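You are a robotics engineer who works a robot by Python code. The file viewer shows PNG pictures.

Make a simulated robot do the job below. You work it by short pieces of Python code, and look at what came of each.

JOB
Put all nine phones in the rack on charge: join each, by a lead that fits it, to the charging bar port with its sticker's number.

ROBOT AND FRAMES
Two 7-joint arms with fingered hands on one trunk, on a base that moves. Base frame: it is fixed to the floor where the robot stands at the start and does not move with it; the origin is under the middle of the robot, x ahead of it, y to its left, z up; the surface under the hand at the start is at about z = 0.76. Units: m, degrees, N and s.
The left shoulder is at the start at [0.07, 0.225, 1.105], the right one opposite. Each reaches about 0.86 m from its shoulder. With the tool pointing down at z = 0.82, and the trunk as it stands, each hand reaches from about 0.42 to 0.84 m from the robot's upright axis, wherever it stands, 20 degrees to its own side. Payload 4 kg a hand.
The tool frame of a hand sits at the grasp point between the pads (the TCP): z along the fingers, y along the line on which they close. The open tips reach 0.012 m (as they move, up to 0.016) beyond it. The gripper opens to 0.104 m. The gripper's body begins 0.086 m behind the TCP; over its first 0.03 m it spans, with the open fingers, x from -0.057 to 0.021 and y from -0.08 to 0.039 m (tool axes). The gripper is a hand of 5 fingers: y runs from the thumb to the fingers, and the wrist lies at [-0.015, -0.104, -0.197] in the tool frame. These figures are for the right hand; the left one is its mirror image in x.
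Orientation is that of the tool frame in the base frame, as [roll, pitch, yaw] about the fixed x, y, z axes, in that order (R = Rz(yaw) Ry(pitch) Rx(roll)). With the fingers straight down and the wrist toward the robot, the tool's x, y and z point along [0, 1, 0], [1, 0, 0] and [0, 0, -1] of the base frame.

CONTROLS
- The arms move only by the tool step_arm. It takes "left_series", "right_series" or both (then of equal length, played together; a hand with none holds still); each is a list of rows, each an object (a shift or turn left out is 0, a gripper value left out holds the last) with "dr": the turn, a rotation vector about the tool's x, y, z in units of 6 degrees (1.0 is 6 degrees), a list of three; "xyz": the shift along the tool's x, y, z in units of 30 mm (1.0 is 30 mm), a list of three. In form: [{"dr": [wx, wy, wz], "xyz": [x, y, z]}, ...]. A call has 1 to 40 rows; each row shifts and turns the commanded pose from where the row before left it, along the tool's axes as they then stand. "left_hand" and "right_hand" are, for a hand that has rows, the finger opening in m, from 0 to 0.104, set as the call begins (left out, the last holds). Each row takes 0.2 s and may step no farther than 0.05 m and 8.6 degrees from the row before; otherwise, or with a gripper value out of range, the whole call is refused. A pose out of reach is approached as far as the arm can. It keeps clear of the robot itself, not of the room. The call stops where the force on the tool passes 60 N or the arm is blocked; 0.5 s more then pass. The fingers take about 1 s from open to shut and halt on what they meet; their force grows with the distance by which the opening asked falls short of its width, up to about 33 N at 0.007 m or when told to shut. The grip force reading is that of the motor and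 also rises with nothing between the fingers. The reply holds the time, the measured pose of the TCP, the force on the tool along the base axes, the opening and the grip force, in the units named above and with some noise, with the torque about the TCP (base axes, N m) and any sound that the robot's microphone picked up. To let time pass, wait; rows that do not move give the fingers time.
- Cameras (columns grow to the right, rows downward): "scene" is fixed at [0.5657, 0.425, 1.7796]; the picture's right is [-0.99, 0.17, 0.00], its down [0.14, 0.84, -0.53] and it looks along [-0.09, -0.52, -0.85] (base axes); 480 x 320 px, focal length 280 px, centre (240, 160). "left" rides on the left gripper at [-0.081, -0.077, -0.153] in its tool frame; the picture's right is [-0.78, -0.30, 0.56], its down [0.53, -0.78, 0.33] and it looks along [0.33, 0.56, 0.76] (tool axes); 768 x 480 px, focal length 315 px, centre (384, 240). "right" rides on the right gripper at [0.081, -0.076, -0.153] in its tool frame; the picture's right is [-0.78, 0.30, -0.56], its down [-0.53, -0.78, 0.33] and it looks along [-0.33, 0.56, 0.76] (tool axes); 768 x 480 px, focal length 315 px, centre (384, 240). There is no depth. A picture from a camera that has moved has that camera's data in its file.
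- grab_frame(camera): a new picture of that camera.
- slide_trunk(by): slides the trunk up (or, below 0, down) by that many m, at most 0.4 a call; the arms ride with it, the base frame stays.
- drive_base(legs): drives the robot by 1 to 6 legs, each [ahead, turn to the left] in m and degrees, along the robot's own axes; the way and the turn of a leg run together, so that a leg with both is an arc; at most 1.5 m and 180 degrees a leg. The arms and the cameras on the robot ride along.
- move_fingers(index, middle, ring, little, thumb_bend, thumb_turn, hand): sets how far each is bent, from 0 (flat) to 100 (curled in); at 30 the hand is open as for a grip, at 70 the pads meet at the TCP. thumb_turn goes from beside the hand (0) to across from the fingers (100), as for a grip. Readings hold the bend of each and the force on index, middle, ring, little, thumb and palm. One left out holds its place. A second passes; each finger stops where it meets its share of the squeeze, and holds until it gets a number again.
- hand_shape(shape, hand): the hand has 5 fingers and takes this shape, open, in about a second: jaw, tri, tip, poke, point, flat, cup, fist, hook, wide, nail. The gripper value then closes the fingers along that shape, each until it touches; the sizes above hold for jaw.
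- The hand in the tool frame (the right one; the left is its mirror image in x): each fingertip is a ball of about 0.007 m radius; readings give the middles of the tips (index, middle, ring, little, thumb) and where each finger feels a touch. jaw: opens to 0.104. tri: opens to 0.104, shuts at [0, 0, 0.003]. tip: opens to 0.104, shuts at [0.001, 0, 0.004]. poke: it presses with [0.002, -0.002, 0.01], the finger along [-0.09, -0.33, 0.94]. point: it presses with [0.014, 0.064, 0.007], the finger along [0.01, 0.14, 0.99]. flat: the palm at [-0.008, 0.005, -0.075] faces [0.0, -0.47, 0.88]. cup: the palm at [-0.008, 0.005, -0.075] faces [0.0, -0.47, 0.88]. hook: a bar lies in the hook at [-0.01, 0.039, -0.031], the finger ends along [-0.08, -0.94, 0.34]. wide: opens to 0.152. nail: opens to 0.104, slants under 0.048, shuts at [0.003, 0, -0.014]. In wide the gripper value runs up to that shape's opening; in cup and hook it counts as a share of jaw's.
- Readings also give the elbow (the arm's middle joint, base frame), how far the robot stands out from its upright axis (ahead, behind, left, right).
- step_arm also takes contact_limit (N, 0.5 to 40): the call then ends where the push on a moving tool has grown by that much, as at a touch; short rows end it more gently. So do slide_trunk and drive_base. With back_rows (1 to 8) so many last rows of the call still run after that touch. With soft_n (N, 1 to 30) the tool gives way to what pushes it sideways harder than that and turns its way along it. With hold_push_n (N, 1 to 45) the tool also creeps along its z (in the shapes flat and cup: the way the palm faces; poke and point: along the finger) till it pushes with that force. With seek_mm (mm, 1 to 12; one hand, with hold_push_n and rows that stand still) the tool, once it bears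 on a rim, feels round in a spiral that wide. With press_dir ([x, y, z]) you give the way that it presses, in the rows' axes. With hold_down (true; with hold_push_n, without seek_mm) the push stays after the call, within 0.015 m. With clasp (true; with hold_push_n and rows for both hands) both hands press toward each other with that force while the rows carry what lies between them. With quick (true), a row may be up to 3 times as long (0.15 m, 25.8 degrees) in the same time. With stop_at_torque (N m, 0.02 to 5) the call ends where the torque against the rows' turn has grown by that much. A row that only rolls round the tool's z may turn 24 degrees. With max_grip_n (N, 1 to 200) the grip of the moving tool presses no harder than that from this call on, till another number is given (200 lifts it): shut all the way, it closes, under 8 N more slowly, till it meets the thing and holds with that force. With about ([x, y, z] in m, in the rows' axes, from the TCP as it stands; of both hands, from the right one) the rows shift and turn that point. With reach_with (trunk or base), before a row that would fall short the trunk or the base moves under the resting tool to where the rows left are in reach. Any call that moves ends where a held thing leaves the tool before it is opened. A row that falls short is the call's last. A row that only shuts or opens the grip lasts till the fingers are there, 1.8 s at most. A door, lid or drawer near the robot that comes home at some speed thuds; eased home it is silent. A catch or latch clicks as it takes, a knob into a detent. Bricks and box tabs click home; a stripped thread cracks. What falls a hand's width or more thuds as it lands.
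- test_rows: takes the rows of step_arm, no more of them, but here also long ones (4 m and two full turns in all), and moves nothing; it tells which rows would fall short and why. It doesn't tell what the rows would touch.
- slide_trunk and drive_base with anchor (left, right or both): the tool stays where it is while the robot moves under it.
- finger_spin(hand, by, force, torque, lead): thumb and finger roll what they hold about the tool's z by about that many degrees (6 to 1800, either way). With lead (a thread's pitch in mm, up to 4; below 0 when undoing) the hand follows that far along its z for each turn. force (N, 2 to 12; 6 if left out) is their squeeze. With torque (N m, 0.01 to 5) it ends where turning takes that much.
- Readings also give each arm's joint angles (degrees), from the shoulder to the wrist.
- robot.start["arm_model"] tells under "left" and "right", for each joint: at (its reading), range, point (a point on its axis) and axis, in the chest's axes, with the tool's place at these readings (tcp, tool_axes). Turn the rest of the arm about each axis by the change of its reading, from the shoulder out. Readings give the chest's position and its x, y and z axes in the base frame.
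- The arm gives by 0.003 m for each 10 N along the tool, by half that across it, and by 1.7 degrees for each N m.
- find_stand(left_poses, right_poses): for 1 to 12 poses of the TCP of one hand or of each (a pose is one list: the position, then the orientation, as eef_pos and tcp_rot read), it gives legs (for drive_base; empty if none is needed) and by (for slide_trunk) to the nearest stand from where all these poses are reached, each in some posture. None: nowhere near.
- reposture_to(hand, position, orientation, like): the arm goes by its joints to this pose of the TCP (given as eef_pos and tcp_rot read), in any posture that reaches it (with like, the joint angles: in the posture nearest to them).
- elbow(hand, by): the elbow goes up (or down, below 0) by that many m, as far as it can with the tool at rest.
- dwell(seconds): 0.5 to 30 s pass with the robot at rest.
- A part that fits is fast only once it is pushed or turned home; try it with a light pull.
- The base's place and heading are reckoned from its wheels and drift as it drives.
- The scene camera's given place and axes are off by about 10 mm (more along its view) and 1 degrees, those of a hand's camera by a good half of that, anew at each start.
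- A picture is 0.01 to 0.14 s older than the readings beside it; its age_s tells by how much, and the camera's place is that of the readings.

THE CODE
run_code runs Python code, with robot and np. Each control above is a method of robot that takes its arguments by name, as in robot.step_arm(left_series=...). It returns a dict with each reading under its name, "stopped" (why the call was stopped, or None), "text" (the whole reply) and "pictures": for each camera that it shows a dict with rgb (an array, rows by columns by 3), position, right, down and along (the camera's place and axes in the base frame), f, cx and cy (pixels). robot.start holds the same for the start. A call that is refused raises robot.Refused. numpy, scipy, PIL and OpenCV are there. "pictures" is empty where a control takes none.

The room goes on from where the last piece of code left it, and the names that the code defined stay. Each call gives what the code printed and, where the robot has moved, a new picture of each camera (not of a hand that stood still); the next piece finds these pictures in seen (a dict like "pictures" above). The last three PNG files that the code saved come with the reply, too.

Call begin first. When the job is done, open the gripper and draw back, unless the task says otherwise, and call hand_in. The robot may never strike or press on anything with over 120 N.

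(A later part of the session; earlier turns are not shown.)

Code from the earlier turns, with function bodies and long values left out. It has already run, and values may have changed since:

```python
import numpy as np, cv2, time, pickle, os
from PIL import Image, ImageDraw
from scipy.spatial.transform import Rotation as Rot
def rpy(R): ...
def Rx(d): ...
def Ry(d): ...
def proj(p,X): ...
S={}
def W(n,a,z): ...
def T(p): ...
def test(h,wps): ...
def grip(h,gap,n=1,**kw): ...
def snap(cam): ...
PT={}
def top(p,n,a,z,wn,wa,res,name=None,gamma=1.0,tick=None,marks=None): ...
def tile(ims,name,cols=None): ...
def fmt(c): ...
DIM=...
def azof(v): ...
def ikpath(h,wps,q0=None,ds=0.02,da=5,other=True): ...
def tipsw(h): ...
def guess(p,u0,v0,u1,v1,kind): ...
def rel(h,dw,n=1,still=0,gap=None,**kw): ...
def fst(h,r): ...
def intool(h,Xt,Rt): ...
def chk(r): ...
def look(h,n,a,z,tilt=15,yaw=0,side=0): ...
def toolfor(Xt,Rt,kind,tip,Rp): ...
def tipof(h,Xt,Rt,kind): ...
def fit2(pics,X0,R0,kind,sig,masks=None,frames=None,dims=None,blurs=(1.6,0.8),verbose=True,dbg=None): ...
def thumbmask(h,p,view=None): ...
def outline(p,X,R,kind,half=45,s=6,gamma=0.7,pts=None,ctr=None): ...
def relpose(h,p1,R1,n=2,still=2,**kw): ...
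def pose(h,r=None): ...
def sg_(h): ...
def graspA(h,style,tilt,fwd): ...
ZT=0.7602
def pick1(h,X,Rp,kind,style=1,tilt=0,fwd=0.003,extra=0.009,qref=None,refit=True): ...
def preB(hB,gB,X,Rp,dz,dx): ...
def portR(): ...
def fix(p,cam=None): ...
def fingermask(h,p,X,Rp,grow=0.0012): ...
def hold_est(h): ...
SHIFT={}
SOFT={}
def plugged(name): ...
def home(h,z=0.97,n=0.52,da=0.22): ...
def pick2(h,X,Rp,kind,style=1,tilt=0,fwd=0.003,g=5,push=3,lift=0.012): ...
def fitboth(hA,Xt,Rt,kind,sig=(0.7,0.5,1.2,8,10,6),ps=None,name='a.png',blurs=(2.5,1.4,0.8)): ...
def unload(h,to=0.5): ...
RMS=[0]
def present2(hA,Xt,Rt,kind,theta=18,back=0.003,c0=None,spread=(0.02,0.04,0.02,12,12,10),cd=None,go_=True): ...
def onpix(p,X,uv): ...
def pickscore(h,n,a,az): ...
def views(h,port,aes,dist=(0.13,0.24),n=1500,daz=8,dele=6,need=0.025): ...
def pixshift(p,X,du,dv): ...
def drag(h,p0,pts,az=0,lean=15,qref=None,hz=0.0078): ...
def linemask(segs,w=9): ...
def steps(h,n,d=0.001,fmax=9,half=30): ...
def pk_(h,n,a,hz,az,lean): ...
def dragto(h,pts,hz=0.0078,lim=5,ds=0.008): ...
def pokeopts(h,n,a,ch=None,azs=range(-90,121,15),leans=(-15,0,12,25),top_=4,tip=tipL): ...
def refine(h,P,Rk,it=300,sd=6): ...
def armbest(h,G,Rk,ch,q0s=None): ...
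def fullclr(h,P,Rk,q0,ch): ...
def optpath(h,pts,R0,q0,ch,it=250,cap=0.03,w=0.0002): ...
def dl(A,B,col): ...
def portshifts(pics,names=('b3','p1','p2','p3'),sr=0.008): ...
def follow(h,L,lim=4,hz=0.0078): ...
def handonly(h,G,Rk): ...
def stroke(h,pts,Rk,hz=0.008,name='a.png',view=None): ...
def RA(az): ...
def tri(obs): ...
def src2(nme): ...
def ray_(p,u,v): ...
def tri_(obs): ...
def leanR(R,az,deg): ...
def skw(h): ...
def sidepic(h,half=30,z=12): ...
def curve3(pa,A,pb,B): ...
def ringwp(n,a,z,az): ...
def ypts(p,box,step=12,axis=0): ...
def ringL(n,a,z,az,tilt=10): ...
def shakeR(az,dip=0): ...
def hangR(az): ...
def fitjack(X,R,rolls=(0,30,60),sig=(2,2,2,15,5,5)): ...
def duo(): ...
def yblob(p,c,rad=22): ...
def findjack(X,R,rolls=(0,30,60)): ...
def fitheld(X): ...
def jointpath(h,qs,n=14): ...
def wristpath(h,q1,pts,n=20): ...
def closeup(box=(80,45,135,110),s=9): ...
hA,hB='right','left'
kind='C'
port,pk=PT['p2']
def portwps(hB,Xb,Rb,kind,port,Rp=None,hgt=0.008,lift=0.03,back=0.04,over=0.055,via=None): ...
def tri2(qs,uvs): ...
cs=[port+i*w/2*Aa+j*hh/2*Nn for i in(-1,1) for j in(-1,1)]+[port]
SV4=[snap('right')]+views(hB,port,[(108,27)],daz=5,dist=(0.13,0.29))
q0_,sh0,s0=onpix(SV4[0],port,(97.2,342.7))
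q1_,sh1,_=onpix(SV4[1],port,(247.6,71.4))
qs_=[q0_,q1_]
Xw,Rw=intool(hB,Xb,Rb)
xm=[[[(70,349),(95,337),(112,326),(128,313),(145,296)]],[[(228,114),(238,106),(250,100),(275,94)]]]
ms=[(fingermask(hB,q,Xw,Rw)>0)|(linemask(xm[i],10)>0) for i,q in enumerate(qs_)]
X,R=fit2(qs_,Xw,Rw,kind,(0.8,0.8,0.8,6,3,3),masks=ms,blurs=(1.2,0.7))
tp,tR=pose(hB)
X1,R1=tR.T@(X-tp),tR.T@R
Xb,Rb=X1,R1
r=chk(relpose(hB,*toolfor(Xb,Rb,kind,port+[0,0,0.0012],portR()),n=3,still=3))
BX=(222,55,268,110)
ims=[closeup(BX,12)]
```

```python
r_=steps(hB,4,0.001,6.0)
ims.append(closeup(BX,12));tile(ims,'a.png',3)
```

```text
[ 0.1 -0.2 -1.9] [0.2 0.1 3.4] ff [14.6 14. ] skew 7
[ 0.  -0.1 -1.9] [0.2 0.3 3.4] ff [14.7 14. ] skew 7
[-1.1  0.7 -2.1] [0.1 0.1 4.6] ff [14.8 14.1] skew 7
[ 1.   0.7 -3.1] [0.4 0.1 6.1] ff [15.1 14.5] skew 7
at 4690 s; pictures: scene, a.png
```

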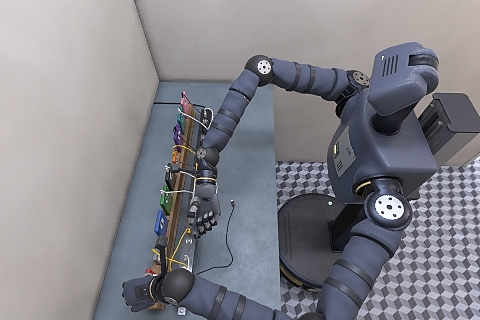

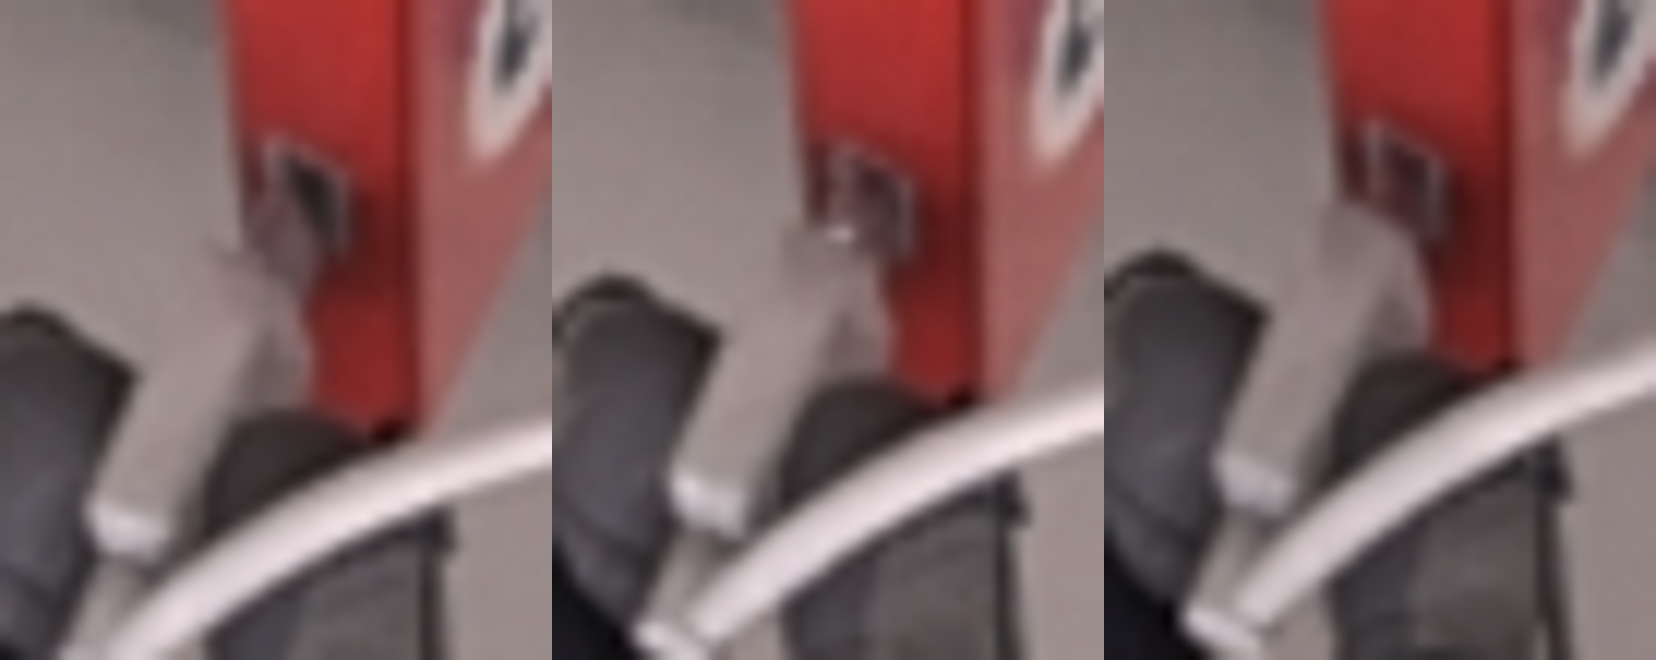

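```python
r_=steps(hB,10,0.0012,15.0)
ims.append(closeup(BX,12));tile(ims[1:],'a.png',3)
```

```text
[ 0.8  0.5 -3.4] [0.1 0.1 7.4] ff [15.6 14.5] skew 7
[-0.   0.4 -3.8] [ 0.2 -0.3  8.2] ff [15.9 14.8] skew 13
[-0.3 -0.1 -4.3] [ 0.2 -0.6  9.7] ff [16.3 15. ] skew 15
[-0.7 -0.2 -3.5] [ 0.5 -0.7  9.8] ff [16.6 15. ] skew 15
[-0.9 -2.1 -5. ] [-0.1 -0.7 10.2] ff [16.6 14.9] skew 15
[-1.3 -1.9 -5.4] [ 0.5 -0.7 10.8] ff [16.8 15. ] skew 15
  > heard: snap
[ 0.3 -0.4 -7.9] [0.1 0.5 9.5] ff [16.2 15.2] skew 15
at 4696 s; pictures: scene, left, a.png
```

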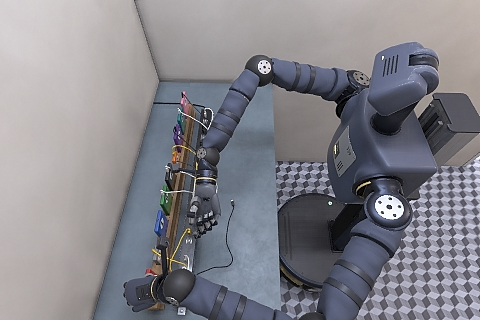

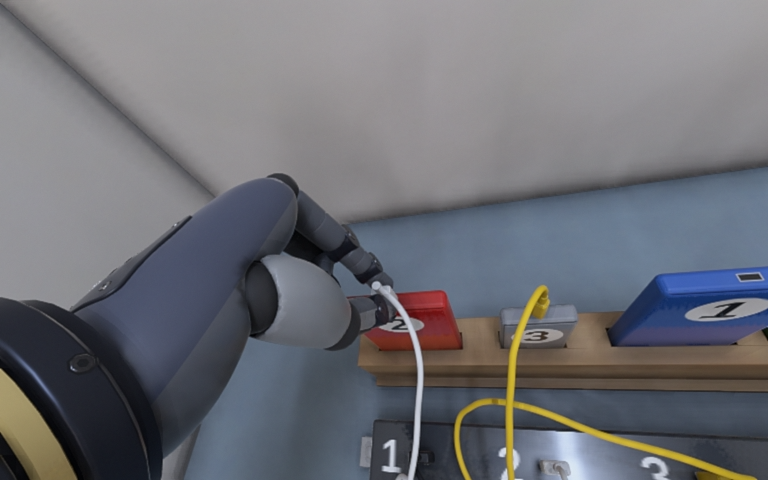

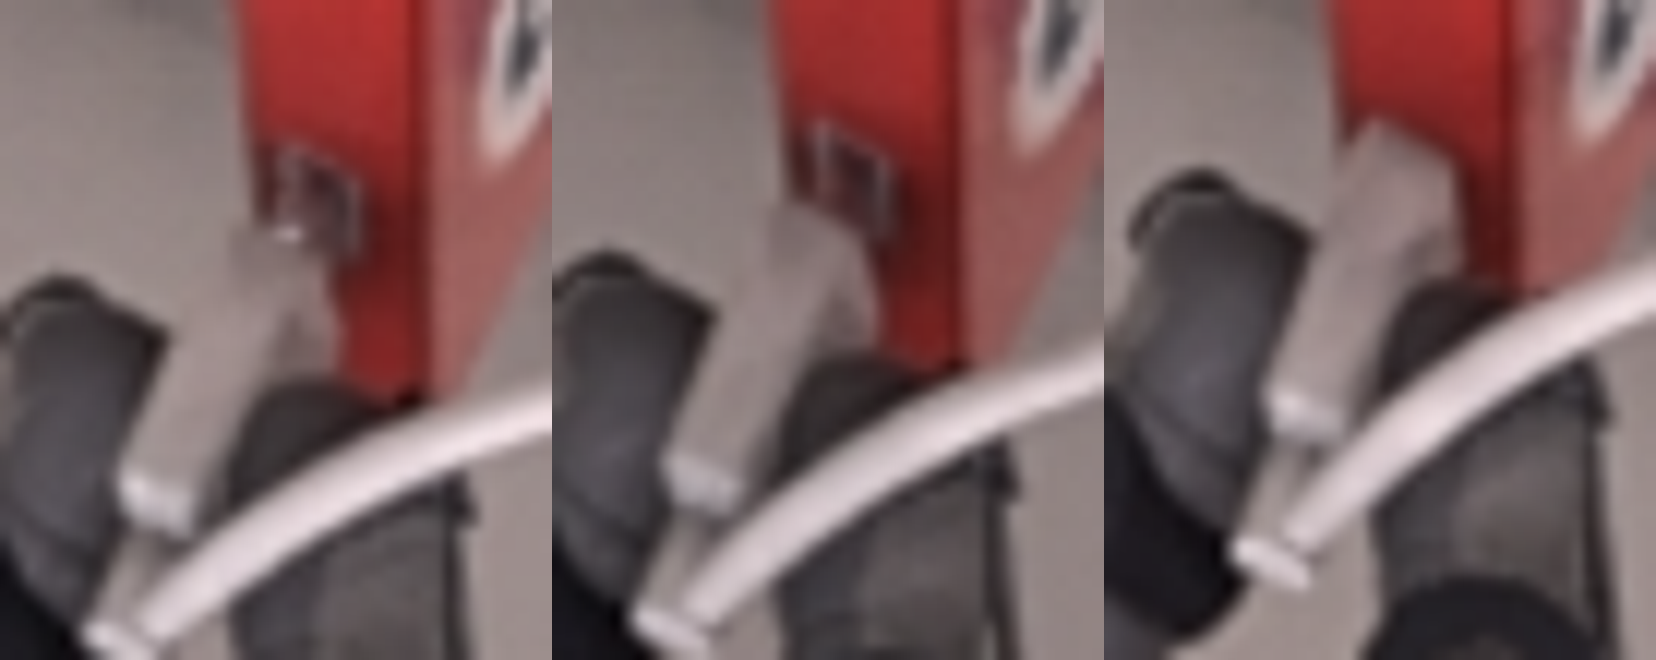

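```python
r=rel(hB,[0,0,-0.0008],1,3);print(T(r[hB+'_mean force']).round(1))
f=unload(hB);print(f)
r=grip(hB,DIM[kind][2]+0.016,5,max_grip_n=200);fst(hB,S)
p_,R_=pose(hB);d1=-R_[:,2]*0.03-R_[:,0]*sg_(hB)*0.012;d2=W(-0.01,0.02,0.05)-W(0,0,0);print(T(d1),T(d2))
qs,m=ikpath(hB,[(p_+d1,R_),(p_+d1+d2,R_)]);print(fmt(m))
if m['wall']>0.03:
    chk(rel(hB,d1,6,0,contact_limit=3));chk(rel(hB,d2,6,1,contact_limit=3));plugged('p2');fst(hB,S)
closeup((205,35,295,135),8).save('a.png')
```

```text
[ 0.5  0.7 10. ]
0.83
  tips [[-0.0001, 0.0192, 0.0034], [-0.0003, -0.0192, 0.0043]] touch [] ff [0.0, 0.1, 0.0, 0.0, 0.0, 0.1] grip 0.0 gap 0.0248 h [174.1 171. ] F [-0.1  0.3  0. ] 
[-0.0088  0.0194  0.0243] [-0.01  0.02  0.05]
{'table': 0.21, 'bar': 0.169, 'rack': 0.14, 'phones': 0.055, 'wall': 0.073, 'body': 0.324, 'other': 0.08, 'jm': 52.478}
  tips [[-0.0001, 0.0192, 0.0034], [-0.0003, -0.0192, 0.0043]] touch [] ff [0.0, 0.1, 0.1, 0.0, 0.0, 0.0] grip 0.1 gap 0.0248 h [248.6 245.5] F [ 0.8 -0.3 -0.4]
at 4707 s; pictures: scene, left, a.png
```

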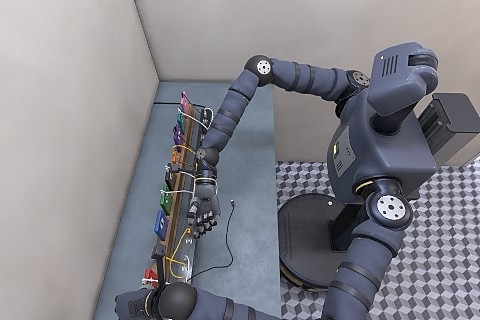

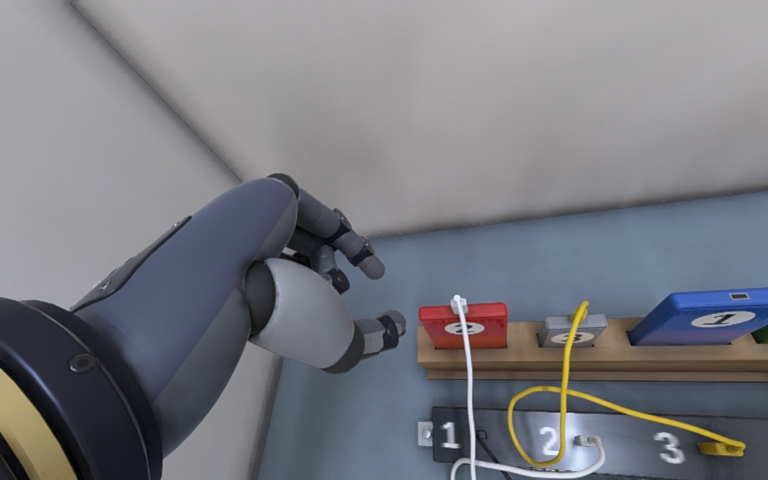

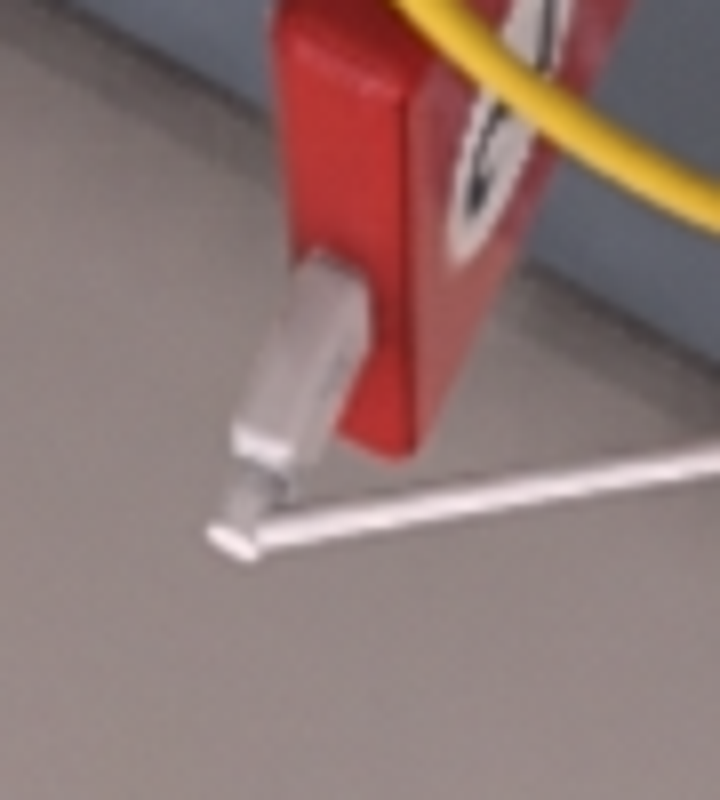

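```python
SOFT['w2']=((0.55,0.29,0.76),(0.76,0.46,0.97))
chk(rel(hB,W(-0.02,-0.01,0.04),4,1,contact_limit=4))
p=look('right',0.47,0.0,1.04,tilt=5)
home('left',1.04,da=0.26)
p=snap('right');top(p,0.51,0.09,ZT+0.005,0.14,0.20,0.0002,'a.png',0.8)
```

```text
posture differs [ 124.   13. -127.  100. -143.   -1.   54.] [ 125.   12. -129.  100. -116.   -3.   29.] 0.293
  posture differs [ 135.   12. -139.  111. -147.    3.   47.] [ 129.   18. -131.  111. -109.   10.    3.] 0.297
at 4726 s; pictures: scene, right, left, a.png
```

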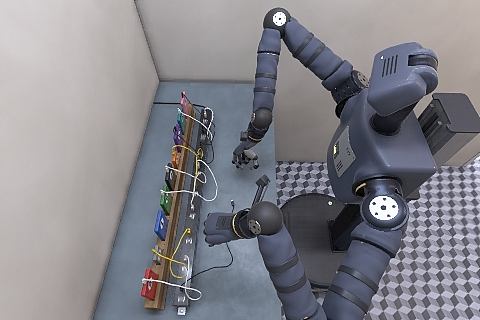

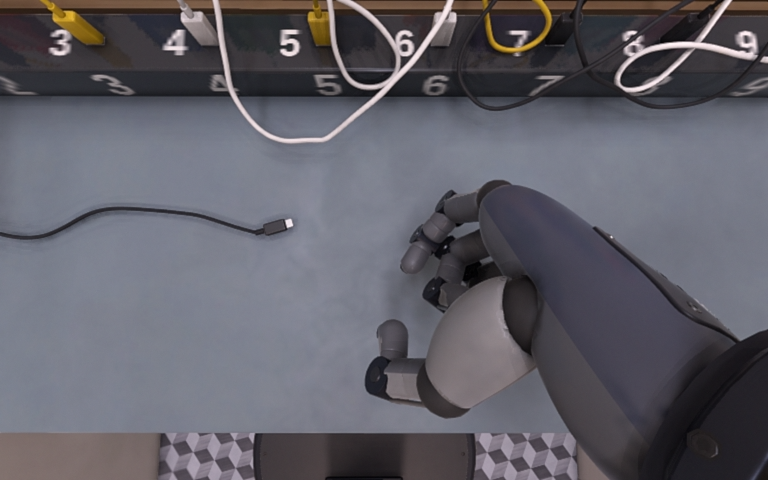

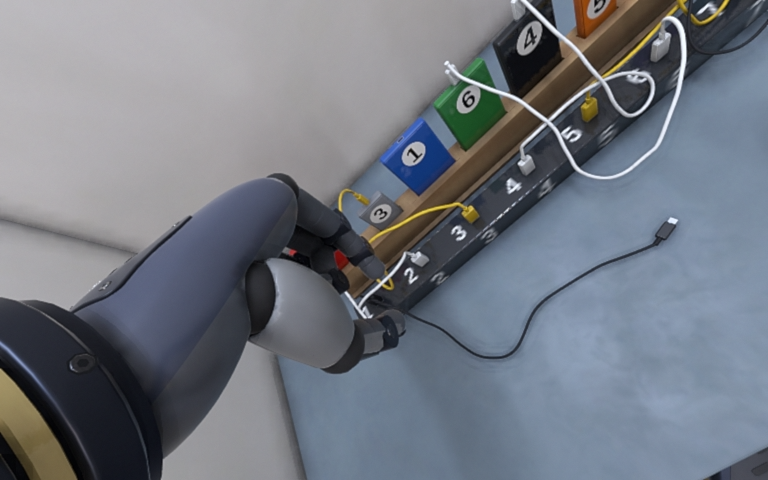

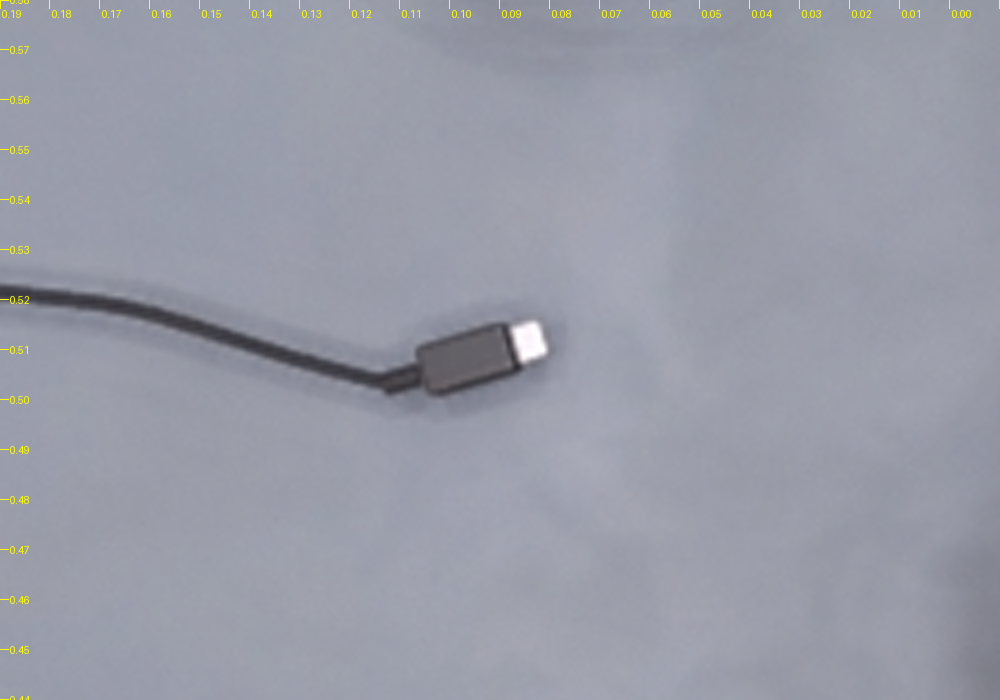

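```python
kind='M';port,pk=PT['p1']
X,R=guess(p,275,227.5,289,223.5,kind);X,R=fit2([fix(p)],X,R,kind,(3,3,0,0,0,8));print(T(X),azof(R[:,0]))
sc,q=pickscore(hA,*T(X)[:2],azof(R[:,0]));print(sc,q)
X,R,i0=pick1(hA,X,R,kind,fwd=0.002,qref=q);i0.save('a.png');print(T(X),azof(R[:,0]))
```

```text
fit2 M x -0.8(0.0) y 1.1(0.0) Y 0.7(0.2) rms 6.5 
[0.5082 0.0967 0.7632] -72.89736071998539
1.4 [  77.9937   16.3793 -106.4697  107.6173   33.9424  -71.1964   90.0291]
  mfit [3.9, 4.1, 4.0, 3.9, 4.0] [-0.7 -0.3] contrast -0.70
[0.5077 0.0972 0.7632] -72.64845182271924
at 4744 s; pictures: scene, right, a.png
```

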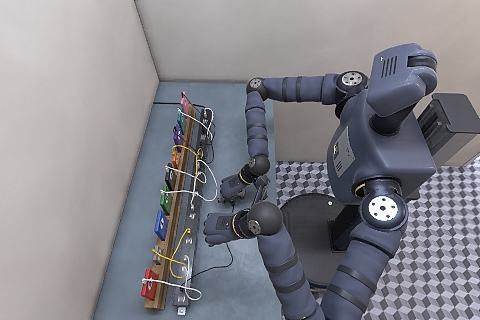

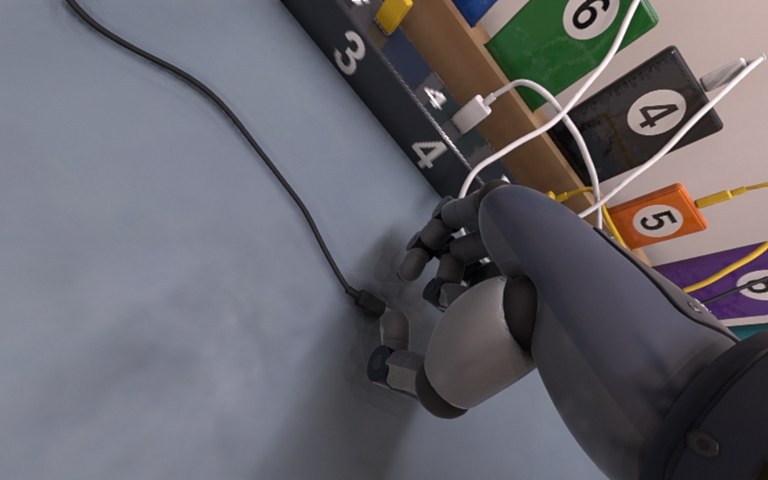

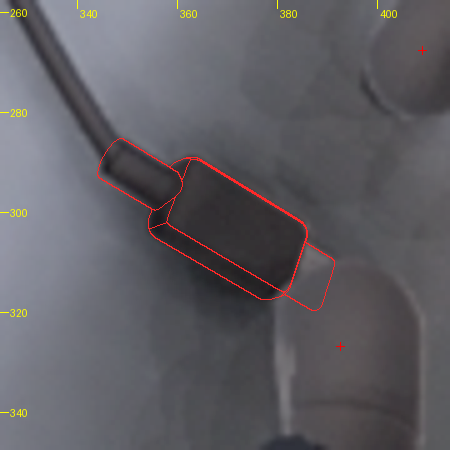

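```python
Xt,Rt,i1=pick2(hA,X,R,kind,fwd=0.002);i1.save('a.png');print(rpy(graspA(hA,1,0,0.002)[1].T@Rt).round(1))
```

```text
tips [[0.0032, 0.0173, -0.0139], [0.0027, -0.0187, -0.015]] touch [[0.0056, 0.0136, -0.007]] ff [0.5, 0.0, 0.0, 0.0, 0.3, 0.0] grip 0.1 gap 0.0201 h [6.5 7.6] F [-0.6  0.2  1.1] stopped in row 9 (right hand): the force on the tool changed by as much as was asked; the commanded pose now lies on the row's line, as far along as the tool got
  tips [[0.0032, 0.0173, -0.0139], [0.0027, -0.0187, -0.015]] touch [[0.0055, 0.0123, -0.007]] ff [3.0, 0.0, 0.0, 0.0, 0.0, 0.1] grip 0.0 gap 0.0192 h [7.  7.9] F [ 0.6 -0.1  2.3] 
  tips [[0.0041, 0.0094, -0.0148], [0.0021, -0.0131, -0.0156]] touch [[0.0037, 0.0081, -0.0112], [0.0015, -0.0067, -0.0136]] ff [4.2, 0.1, 0.0, 0.0, 2.6, 0.1] grip 5.0 gap 0.0092 h [6.3 6.9] F [0.2 0.3 2. ] 
  tips [[0.0043, 0.0091, -0.0142], [0.0028, -0.0129, -0.0151]] touch [[0.0028, 0.0038, -0.0121], [0.0025, -0.0073, -0.0134]] ff [3.8, 0.0, 0.1, 0.0, 3.7, 0.0] grip 5.3 gap 0.0067 h [18.2 18.9] F [-0.   0.2  0.3] 
fit2 M x 0.0(0.3) y -0.0(0.2) z 0.4(0.4) R 0.5(2.3) P 0.6(1.2) Y 0.2(1.0) rms 4.7 
  in hand [ 0.004  -0.0016 -0.012 ]
[0.1 0.6 0.3]
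at 4752 s; pictures: scene, right, a.png
```

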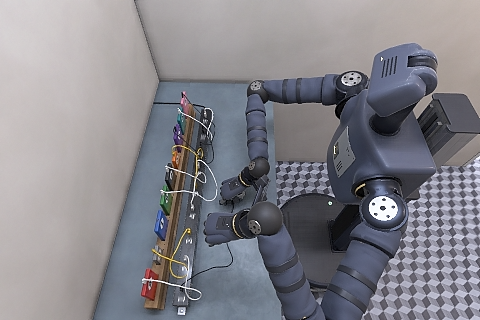

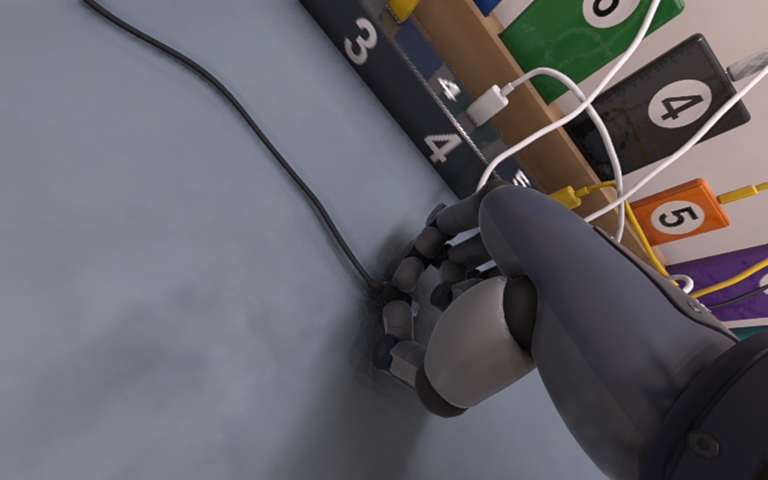

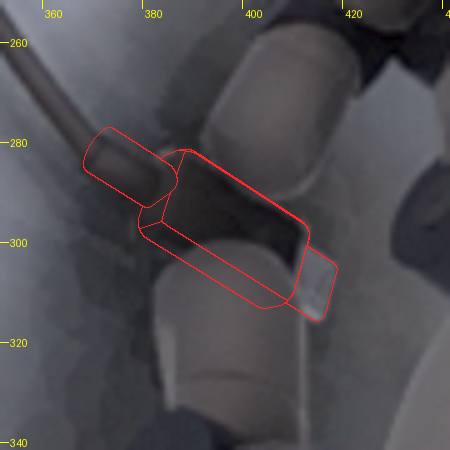

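```python
chk(rel(hA,W(-0.008,0.008,0.03),4,1));fst(hA,S)
Xt,Rt,gB=present2(hA,Xt,Rt,kind,theta=16,c0=[0.52,0.12,0.93,-42,8,62])
Xt,Rt=fitboth(hA,Xt,Rt,kind,sig=(0.7,0.5,0.8,5,5,4),blurs=(1.4,0.8))[:2];print(Xt,rpy(graspA(hA,1,0,0.002)[1].T@Rt).round(1));fst(hA,S)
```

```text
tips [[0.0043, 0.0091, -0.0142], [0.0028, -0.0129, -0.0151]] touch [[0.0032, 0.0035, -0.0125], [0.0032, -0.0071, -0.0127]] ff [3.7, 0.1, 0.0, 0.0, 3.7, 0.1] grip 4.7 gap 0.0067 h [48.1 48.9] F [1.  0.5 0.4] 
200
  1.10 cc 0.0057 [  0.527   0.114   0.918 -45.181  12.965  64.991] [ 11.  17. -41. 117.  -8. -13.  42.] [  30.   47.  -34.  109.  125.  -51. -117.] [ 0.58 -0.56  0.59]
  carry {'table': 0.061, 'bar': 0.097, 'rack': 0.16, 'phones': 0.18, 'wall': 0.188, 'body': 0.113, 'other': 0.17, 'jm': 20.993}
  tips [[0.0043, 0.0091, -0.0142], [0.0027, -0.0135, -0.0146]] touch [[0.0, 0.0031, -0.0088], [0.0011, -0.0085, -0.008]] ff [3.9, 0.0, 0.0, 0.0, 4.3, 0.0] grip 5.4 gap 0.0056 h [167.1 147. ] F [-0.6  0.6 -0.6] 
fit2 M x 1.8(0.2) y -0.3(0.1) z -0.1(0.3) R 5.1(1.7) P 9.1(0.4) Y 0.8(0.4) rms 12.0 
  in A [ 0.0023 -0.0018 -0.012 ] [5.3 9.6 1.5]
fit2 M x 1.0(0.1) y 0.1(0.1) z -0.5(0.1) R 5.5(1.8) P 2.7(0.5) Y -0.3(0.4) rms 9.4 
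[ 0.0014 -0.0016 -0.0113] [10.9 12.4  1.6]
  tips [[0.0045, 0.008, -0.0146], [0.0031, -0.0116, -0.0153]] touch [[-0.0004, 0.0024, -0.0084], [-0.0006, -0.0078, -0.0078]] ff [3.8, 0.0, 0.1, 0.0, 4.4, 0.1] grip 5.5 gap 0.0055 h [166.2 149. ] F [0.6 0.3 0. ]
at 4772 s; pictures: scene, right, left, a.png
```

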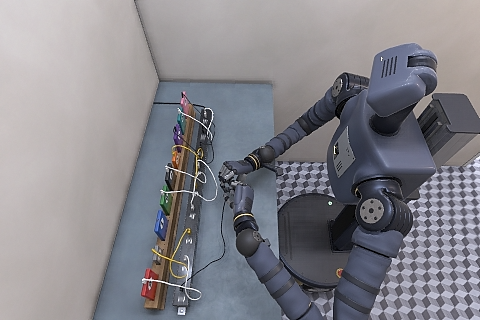

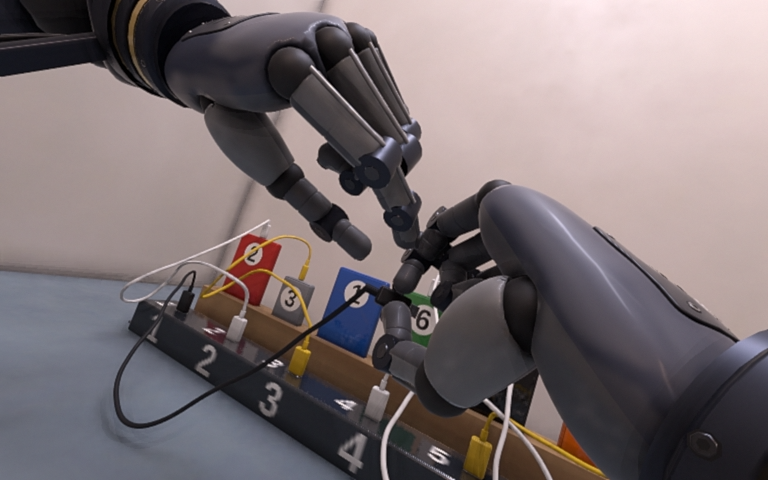

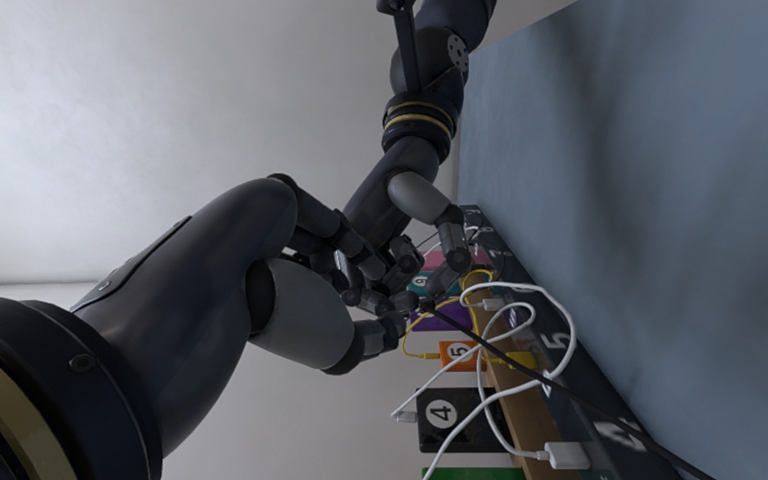

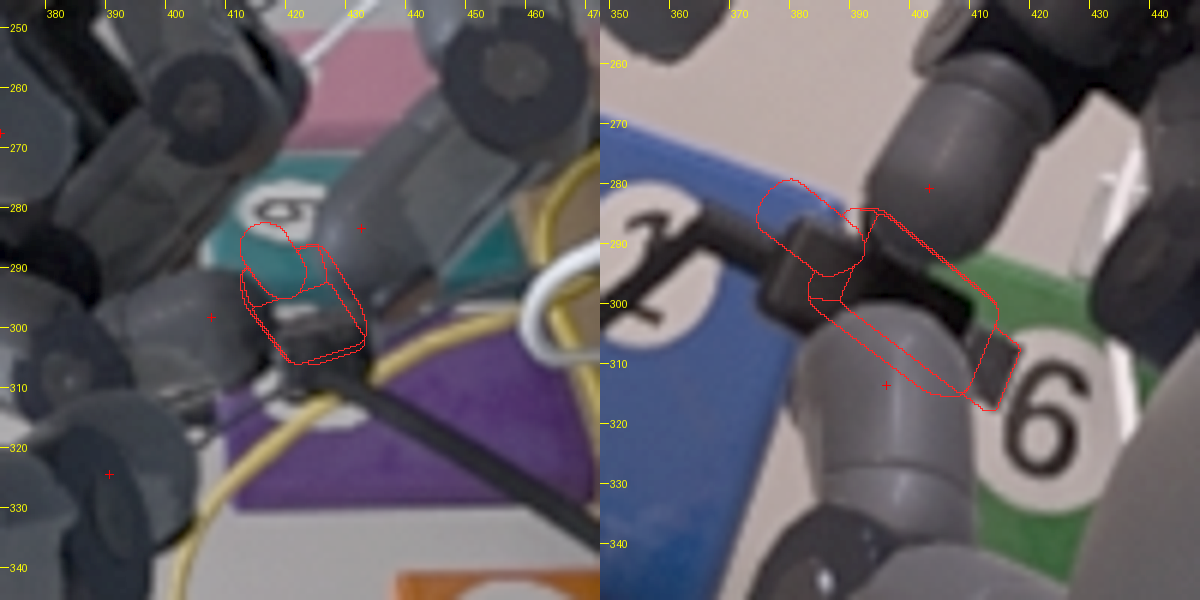

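```python
ps=[snap('left'),snap('right')];fs=[fix(q) for q in ps]
rear,res=tri2(fs,[(425.0,307.0),(365.5,286.8)]);p_,R_=pose(hA);print(R_.T@(rear-p_),res)
g0=graspA(hA,1,0,0.002)[1];best=[]
for P in (-12,-22,-32):
    Rt0=g0@Ry(P);Xt0=np.array([0.0045,-0.0018,-0.0095])
    X,Rp=intool(hA,Xt0,Rt0);ms=[None,thumbmask(hA,ps[1])]
    X,Rp=fit2(ps,X,Rp,kind,(1.0,0.5,1.0,5,6,4),masks=ms,blurs=(1.6,0.8));best.append((RMS[0],X,Rp));print(R_.T@(X-p_),rpy(g0.T@R_.T@Rp).round(1))
_,X,Rp=min(best,key=lambda b:b[0])
tile([outline(q,X,Rp,kind,40,9,pts=np.vstack([tipsw('left'),tipsw('right')])) for q in ps],'a.png')
g=lambda q:Image.fromarray((255*(fix(q)['rgb']/255.)**0.55).astype(np.uint8))
tile([g(ps[0]).crop((390,270,460,340)).resize((700,700),Image.BICUBIC),g(ps[1]).crop((355,265,425,335)).resize((700,700),Image.BICUBIC)],'b.png')
```

```text
[ 0.0189 -0.0007 -0.0012] [array([-0.1,  0. ]), array([-0. ,  0.1])]
fit2 M x 0.3(0.1) y -0.7(0.1) z -0.8(0.2) R 4.7(1.7) P -4.9(0.6) Y -3.5(0.3) rms 7.3 
[ 0.004  -0.0025 -0.0088] [  5.6 -16.7  -3.9]
fit2 M x 0.3(0.1) y -0.6(0.1) z -1.3(0.3) R 0.4(2.2) P 3.1(1.2) Y -4.4(0.6) rms 6.7 
[ 0.0037 -0.0024 -0.0084] [  2.1 -18.9  -4.7]
fit2 M x -0.1(0.1) y -1.2(0.1) z -0.3(0.2) R -0.2(1.7) P -10.1(0.9) Y -14.9(0.4) rms 8.1 
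[ 0.0044 -0.003  -0.0092] [ 11.6 -40.7 -19.7]
at 4772 s; pictures: a.png, b.png
```

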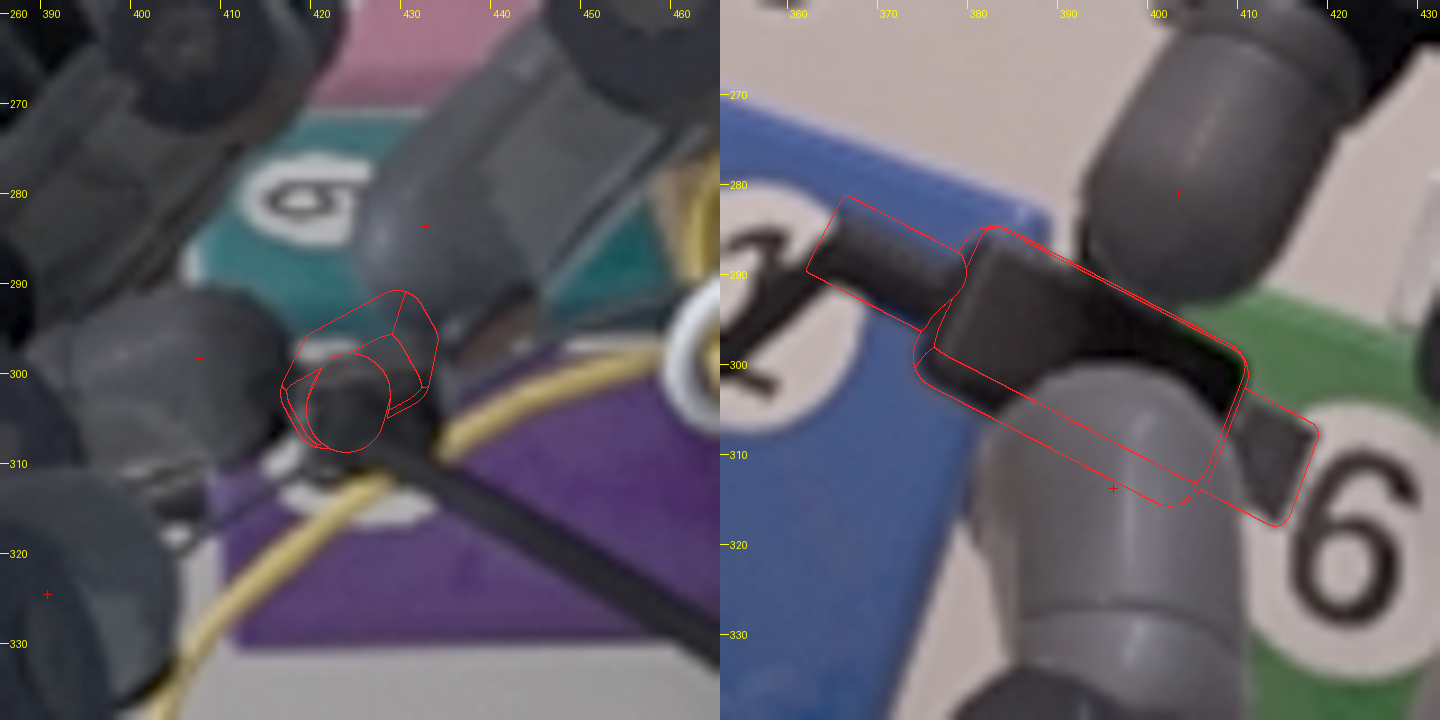

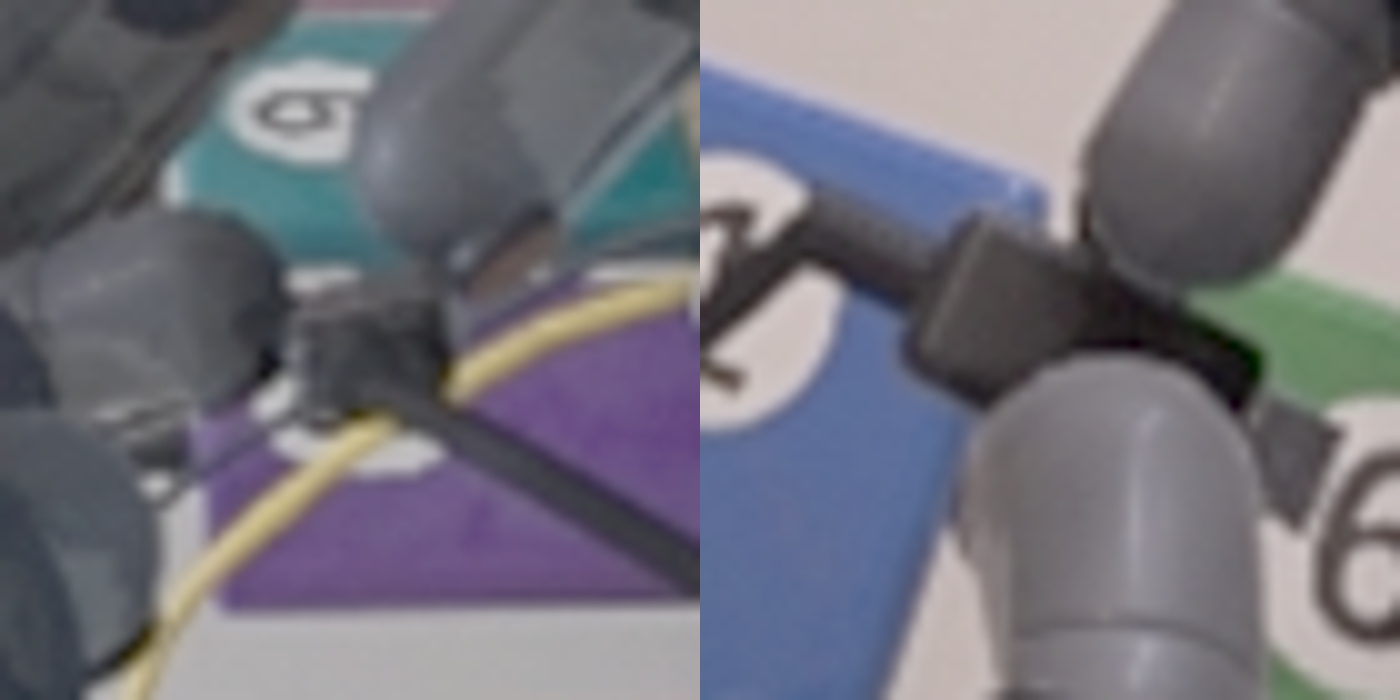

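```python
Xt,Rt=R_.T@(X-p_),R_.T@Rp
wps=[preB(hB,gB,X,Rp,0.03,0.012),preB(hB,gB,X,Rp,0.0,0.0)];qs,m=ikpath(hB,wps);print(fmt(m),np.array(qs).round());print(test(hB,wps)[:60])
r=chk(relpose(hB,*preB(hB,gB,X,Rp,0.022,0.008),n=10,still=1));fst(hB,r);fst(hA,r)
ps=[snap('left'),snap('right')]
tile([outline(q,X,Rp,kind,45,8,pts=np.vstack([tipsw('left'),tipsw('right')])) for q in ps],'a.png')
tile([g(q).crop((int(u-35),int(v-35),int(u+35),int(v+35))).resize((700,700),Image.BICUBIC) for q in ps for u,v in [proj(fix(q),X)]],'b.png');print([proj(fix(q),X).astype(int)-35 for q in ps])
```

```text
{'table': 0.089, 'bar': 0.12, 'rack': 0.139, 'phones': 0.132, 'wall': 0.087, 'body': 0.24, 'other': 0.005, 'jm': 23.735} [[  40.   43.  -36.   91.  140.  -77. -130.]
 [  39.   40.  -38.   90.  138.  -76. -132.]]
every row is in reach
left fingertips at the last pose, as n
  tips [[-0.0001, 0.0192, 0.0034], [0.0, -0.0204, 0.0028]] touch [] ff [0.0, 0.0, 0.0, 0.0, 0.0, 0.1] grip 0.0 gap 0.0255 h [179.5 161.6] F [0.2 0.4 0.2] 
  tips [[0.004, 0.0087, -0.0147], [0.0031, -0.0116, -0.0153]] touch [[0.0002, 0.0047, -0.0099], [-0.0007, -0.0066, -0.0072]] ff [4.0, 0.1, 0.0, 0.0, 4.4, 0.0] grip 5.2 gap 0.0053 h [166.7 148.9] F [ 0.7  0.2 -0.3] 
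[array([377, 260]), array([357, 264])]
at 4774 s; pictures: scene, left, a.png, b.png
```

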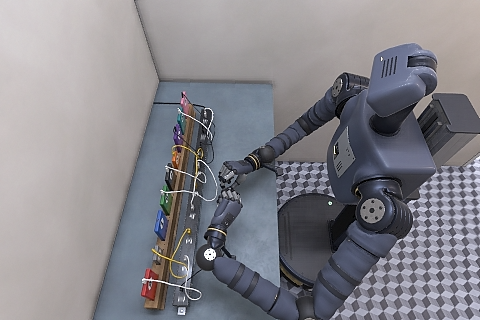

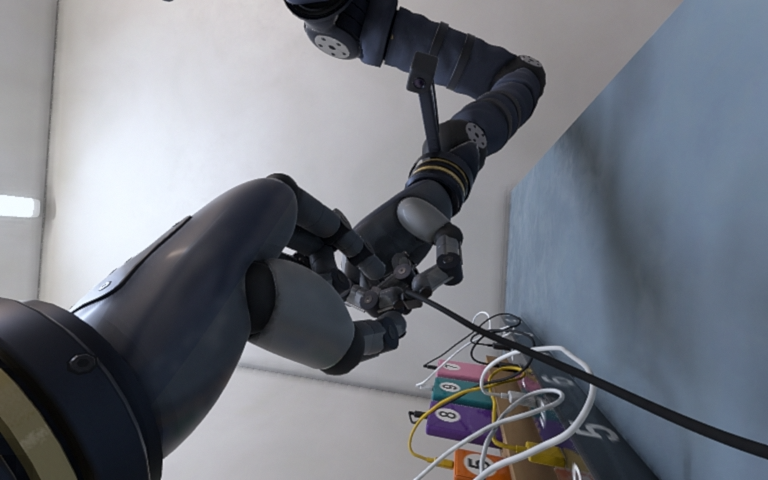

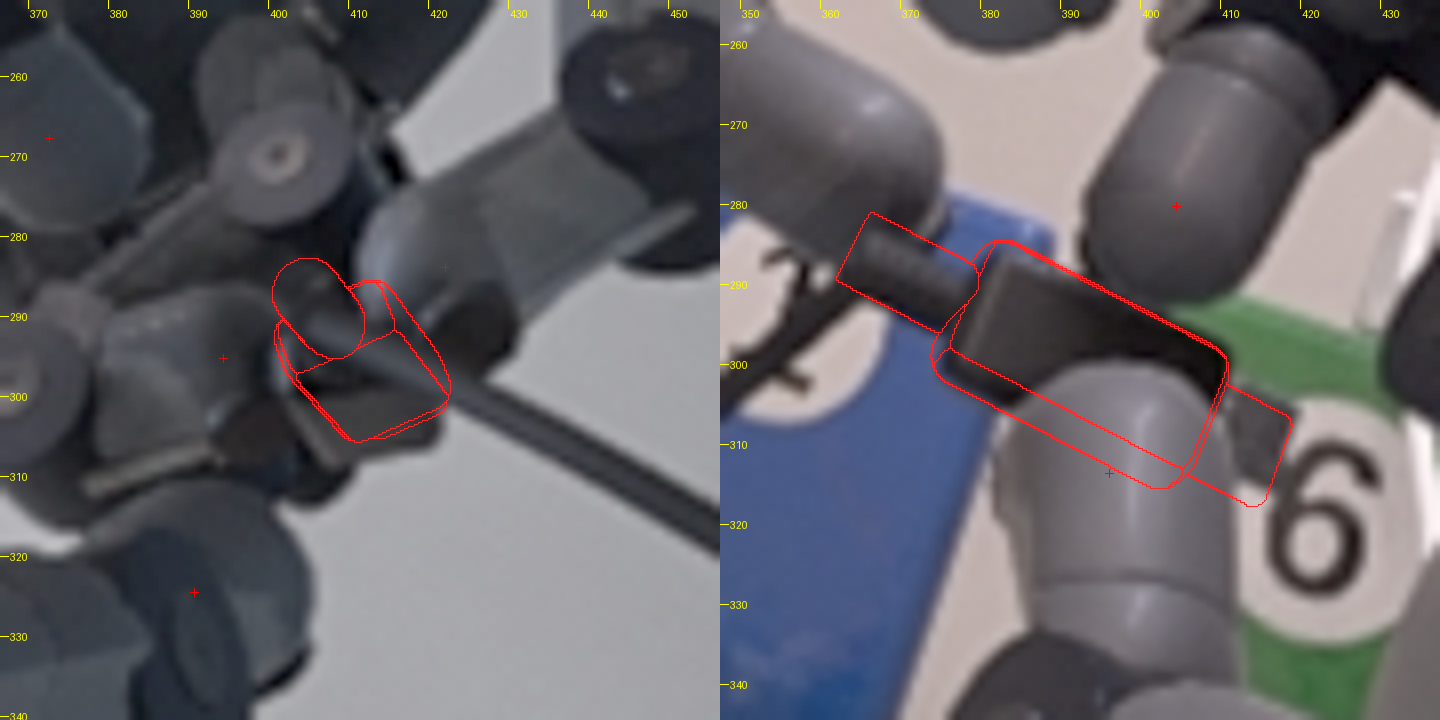

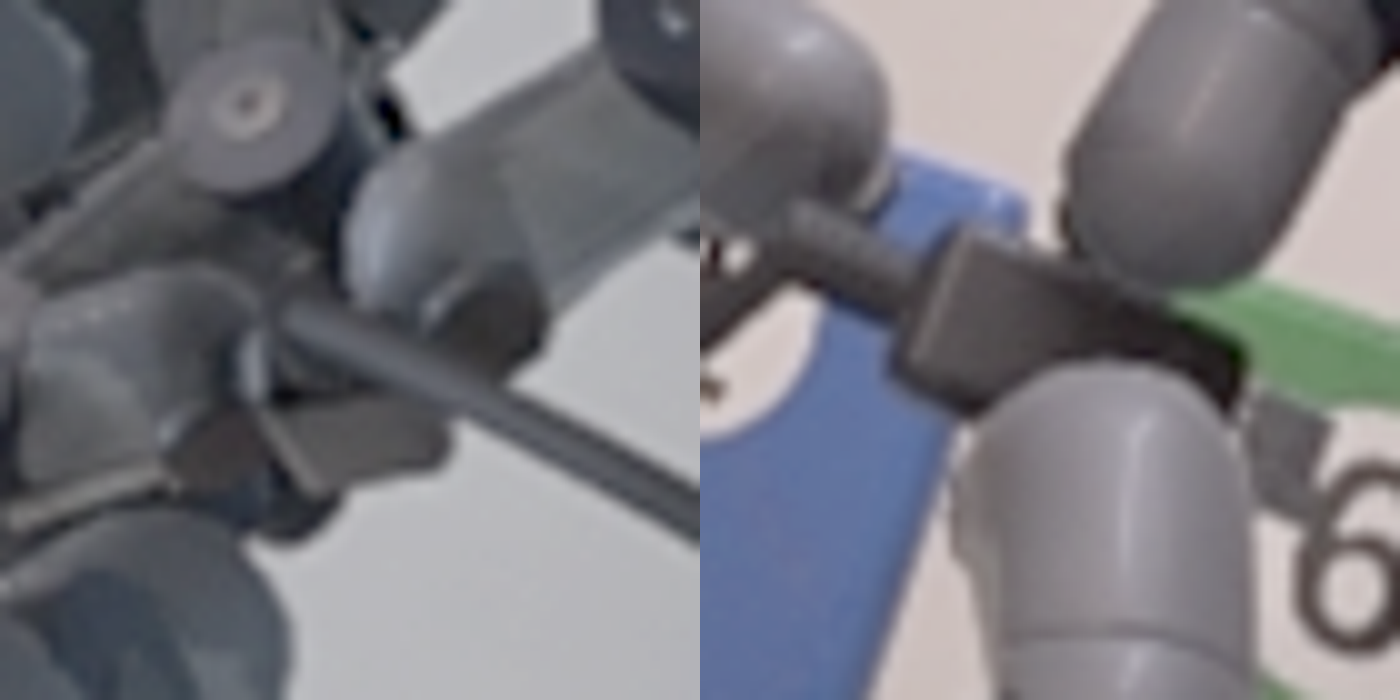

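```python
f0=fix(ps[0]);f1=fix(ps[1]);Lb,Wb,Tb=DIM[kind][:3]
from scipy.optimize import least_squares
def corners(X,R): return {(i,j,k):X+R@np.array([i*Lb/2,j*Wb/2,k*Tb/2]) for i in(-1,1) for j in(-1,1) for k in(-1,1)}
for k_,v in corners(X,Rp).items(): print(k_,proj(f0,v).round(1),proj(f1,v).round(1))
best=[]
for roll in (-12,0,12):
    X0=X+ (f0['down']*3.5-f0['right']*0.5)*np.linalg.norm(X-f0['position'])/315*0.7
    X2,R2=fit2(ps,X0,Rp@Rx(roll),kind,(0.8,0.8,0.8,5,4,4),masks=[linemask([[(405,291),(460,321)]],7)>0,thumbmask(hA,ps[1])],blurs=(1.0,0.7));best.append((RMS[0],X2,R2));print(roll,rpy(Rp.T@R2).round(1),(Rp.T@(X2-X)*1e3).round(1))
_,X2,R2=min(best,key=lambda b:b[0])
tile([outline(q,X2,R2,kind,40,9) for q in ps],'a.png')
```

```text
(-1, -1, -1) [417.2 291.8] [372.  301.5]
(-1, -1, 1) [413.8 283.6] [374.8 298. ]
(-1, 1, -1) [402.3 298.5] [379.2 286.1]
(-1, 1, 1) [399.2 290.2] [382.  282.3]
(1, -1, -1) [424.2 301.2] [403.2 317.6]
(1, -1, 1) [421.  293.4] [406.8 314.5]
(1, 1, -1) [410.4 307.2] [409.3 301.8]
(1, 1, 1) [407.4 299.4] [413.  298.4]
fit2 M x 0.0(0.1) y 0.7(0.1) z -1.0(0.1) R 19.5(1.4) P -2.1(0.5) Y 2.6(0.4) rms 7.8 
-12 [ 7.5 -2.   2.6] [ 0.7  1.4 -2.3]
fit2 M x -0.0(0.1) y 0.4(0.1) z -0.8(0.1) R 8.8(1.0) P -0.9(0.5) Y 2.8(0.3) rms 7.7 
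0 [ 8.8 -1.1  2.7] [ 0.7  1.3 -2. ]
fit2 M x 0.0(0.1) y 0.3(0.0) z -1.1(0.1) R 0.6(1.6) P -0.4(0.7) Y 3.3(0.3) rms 7.6 
12 [12.5 -1.1  3.1] [ 0.7  1.4 -2.2]
at 4774 s; pictures: a.png
```

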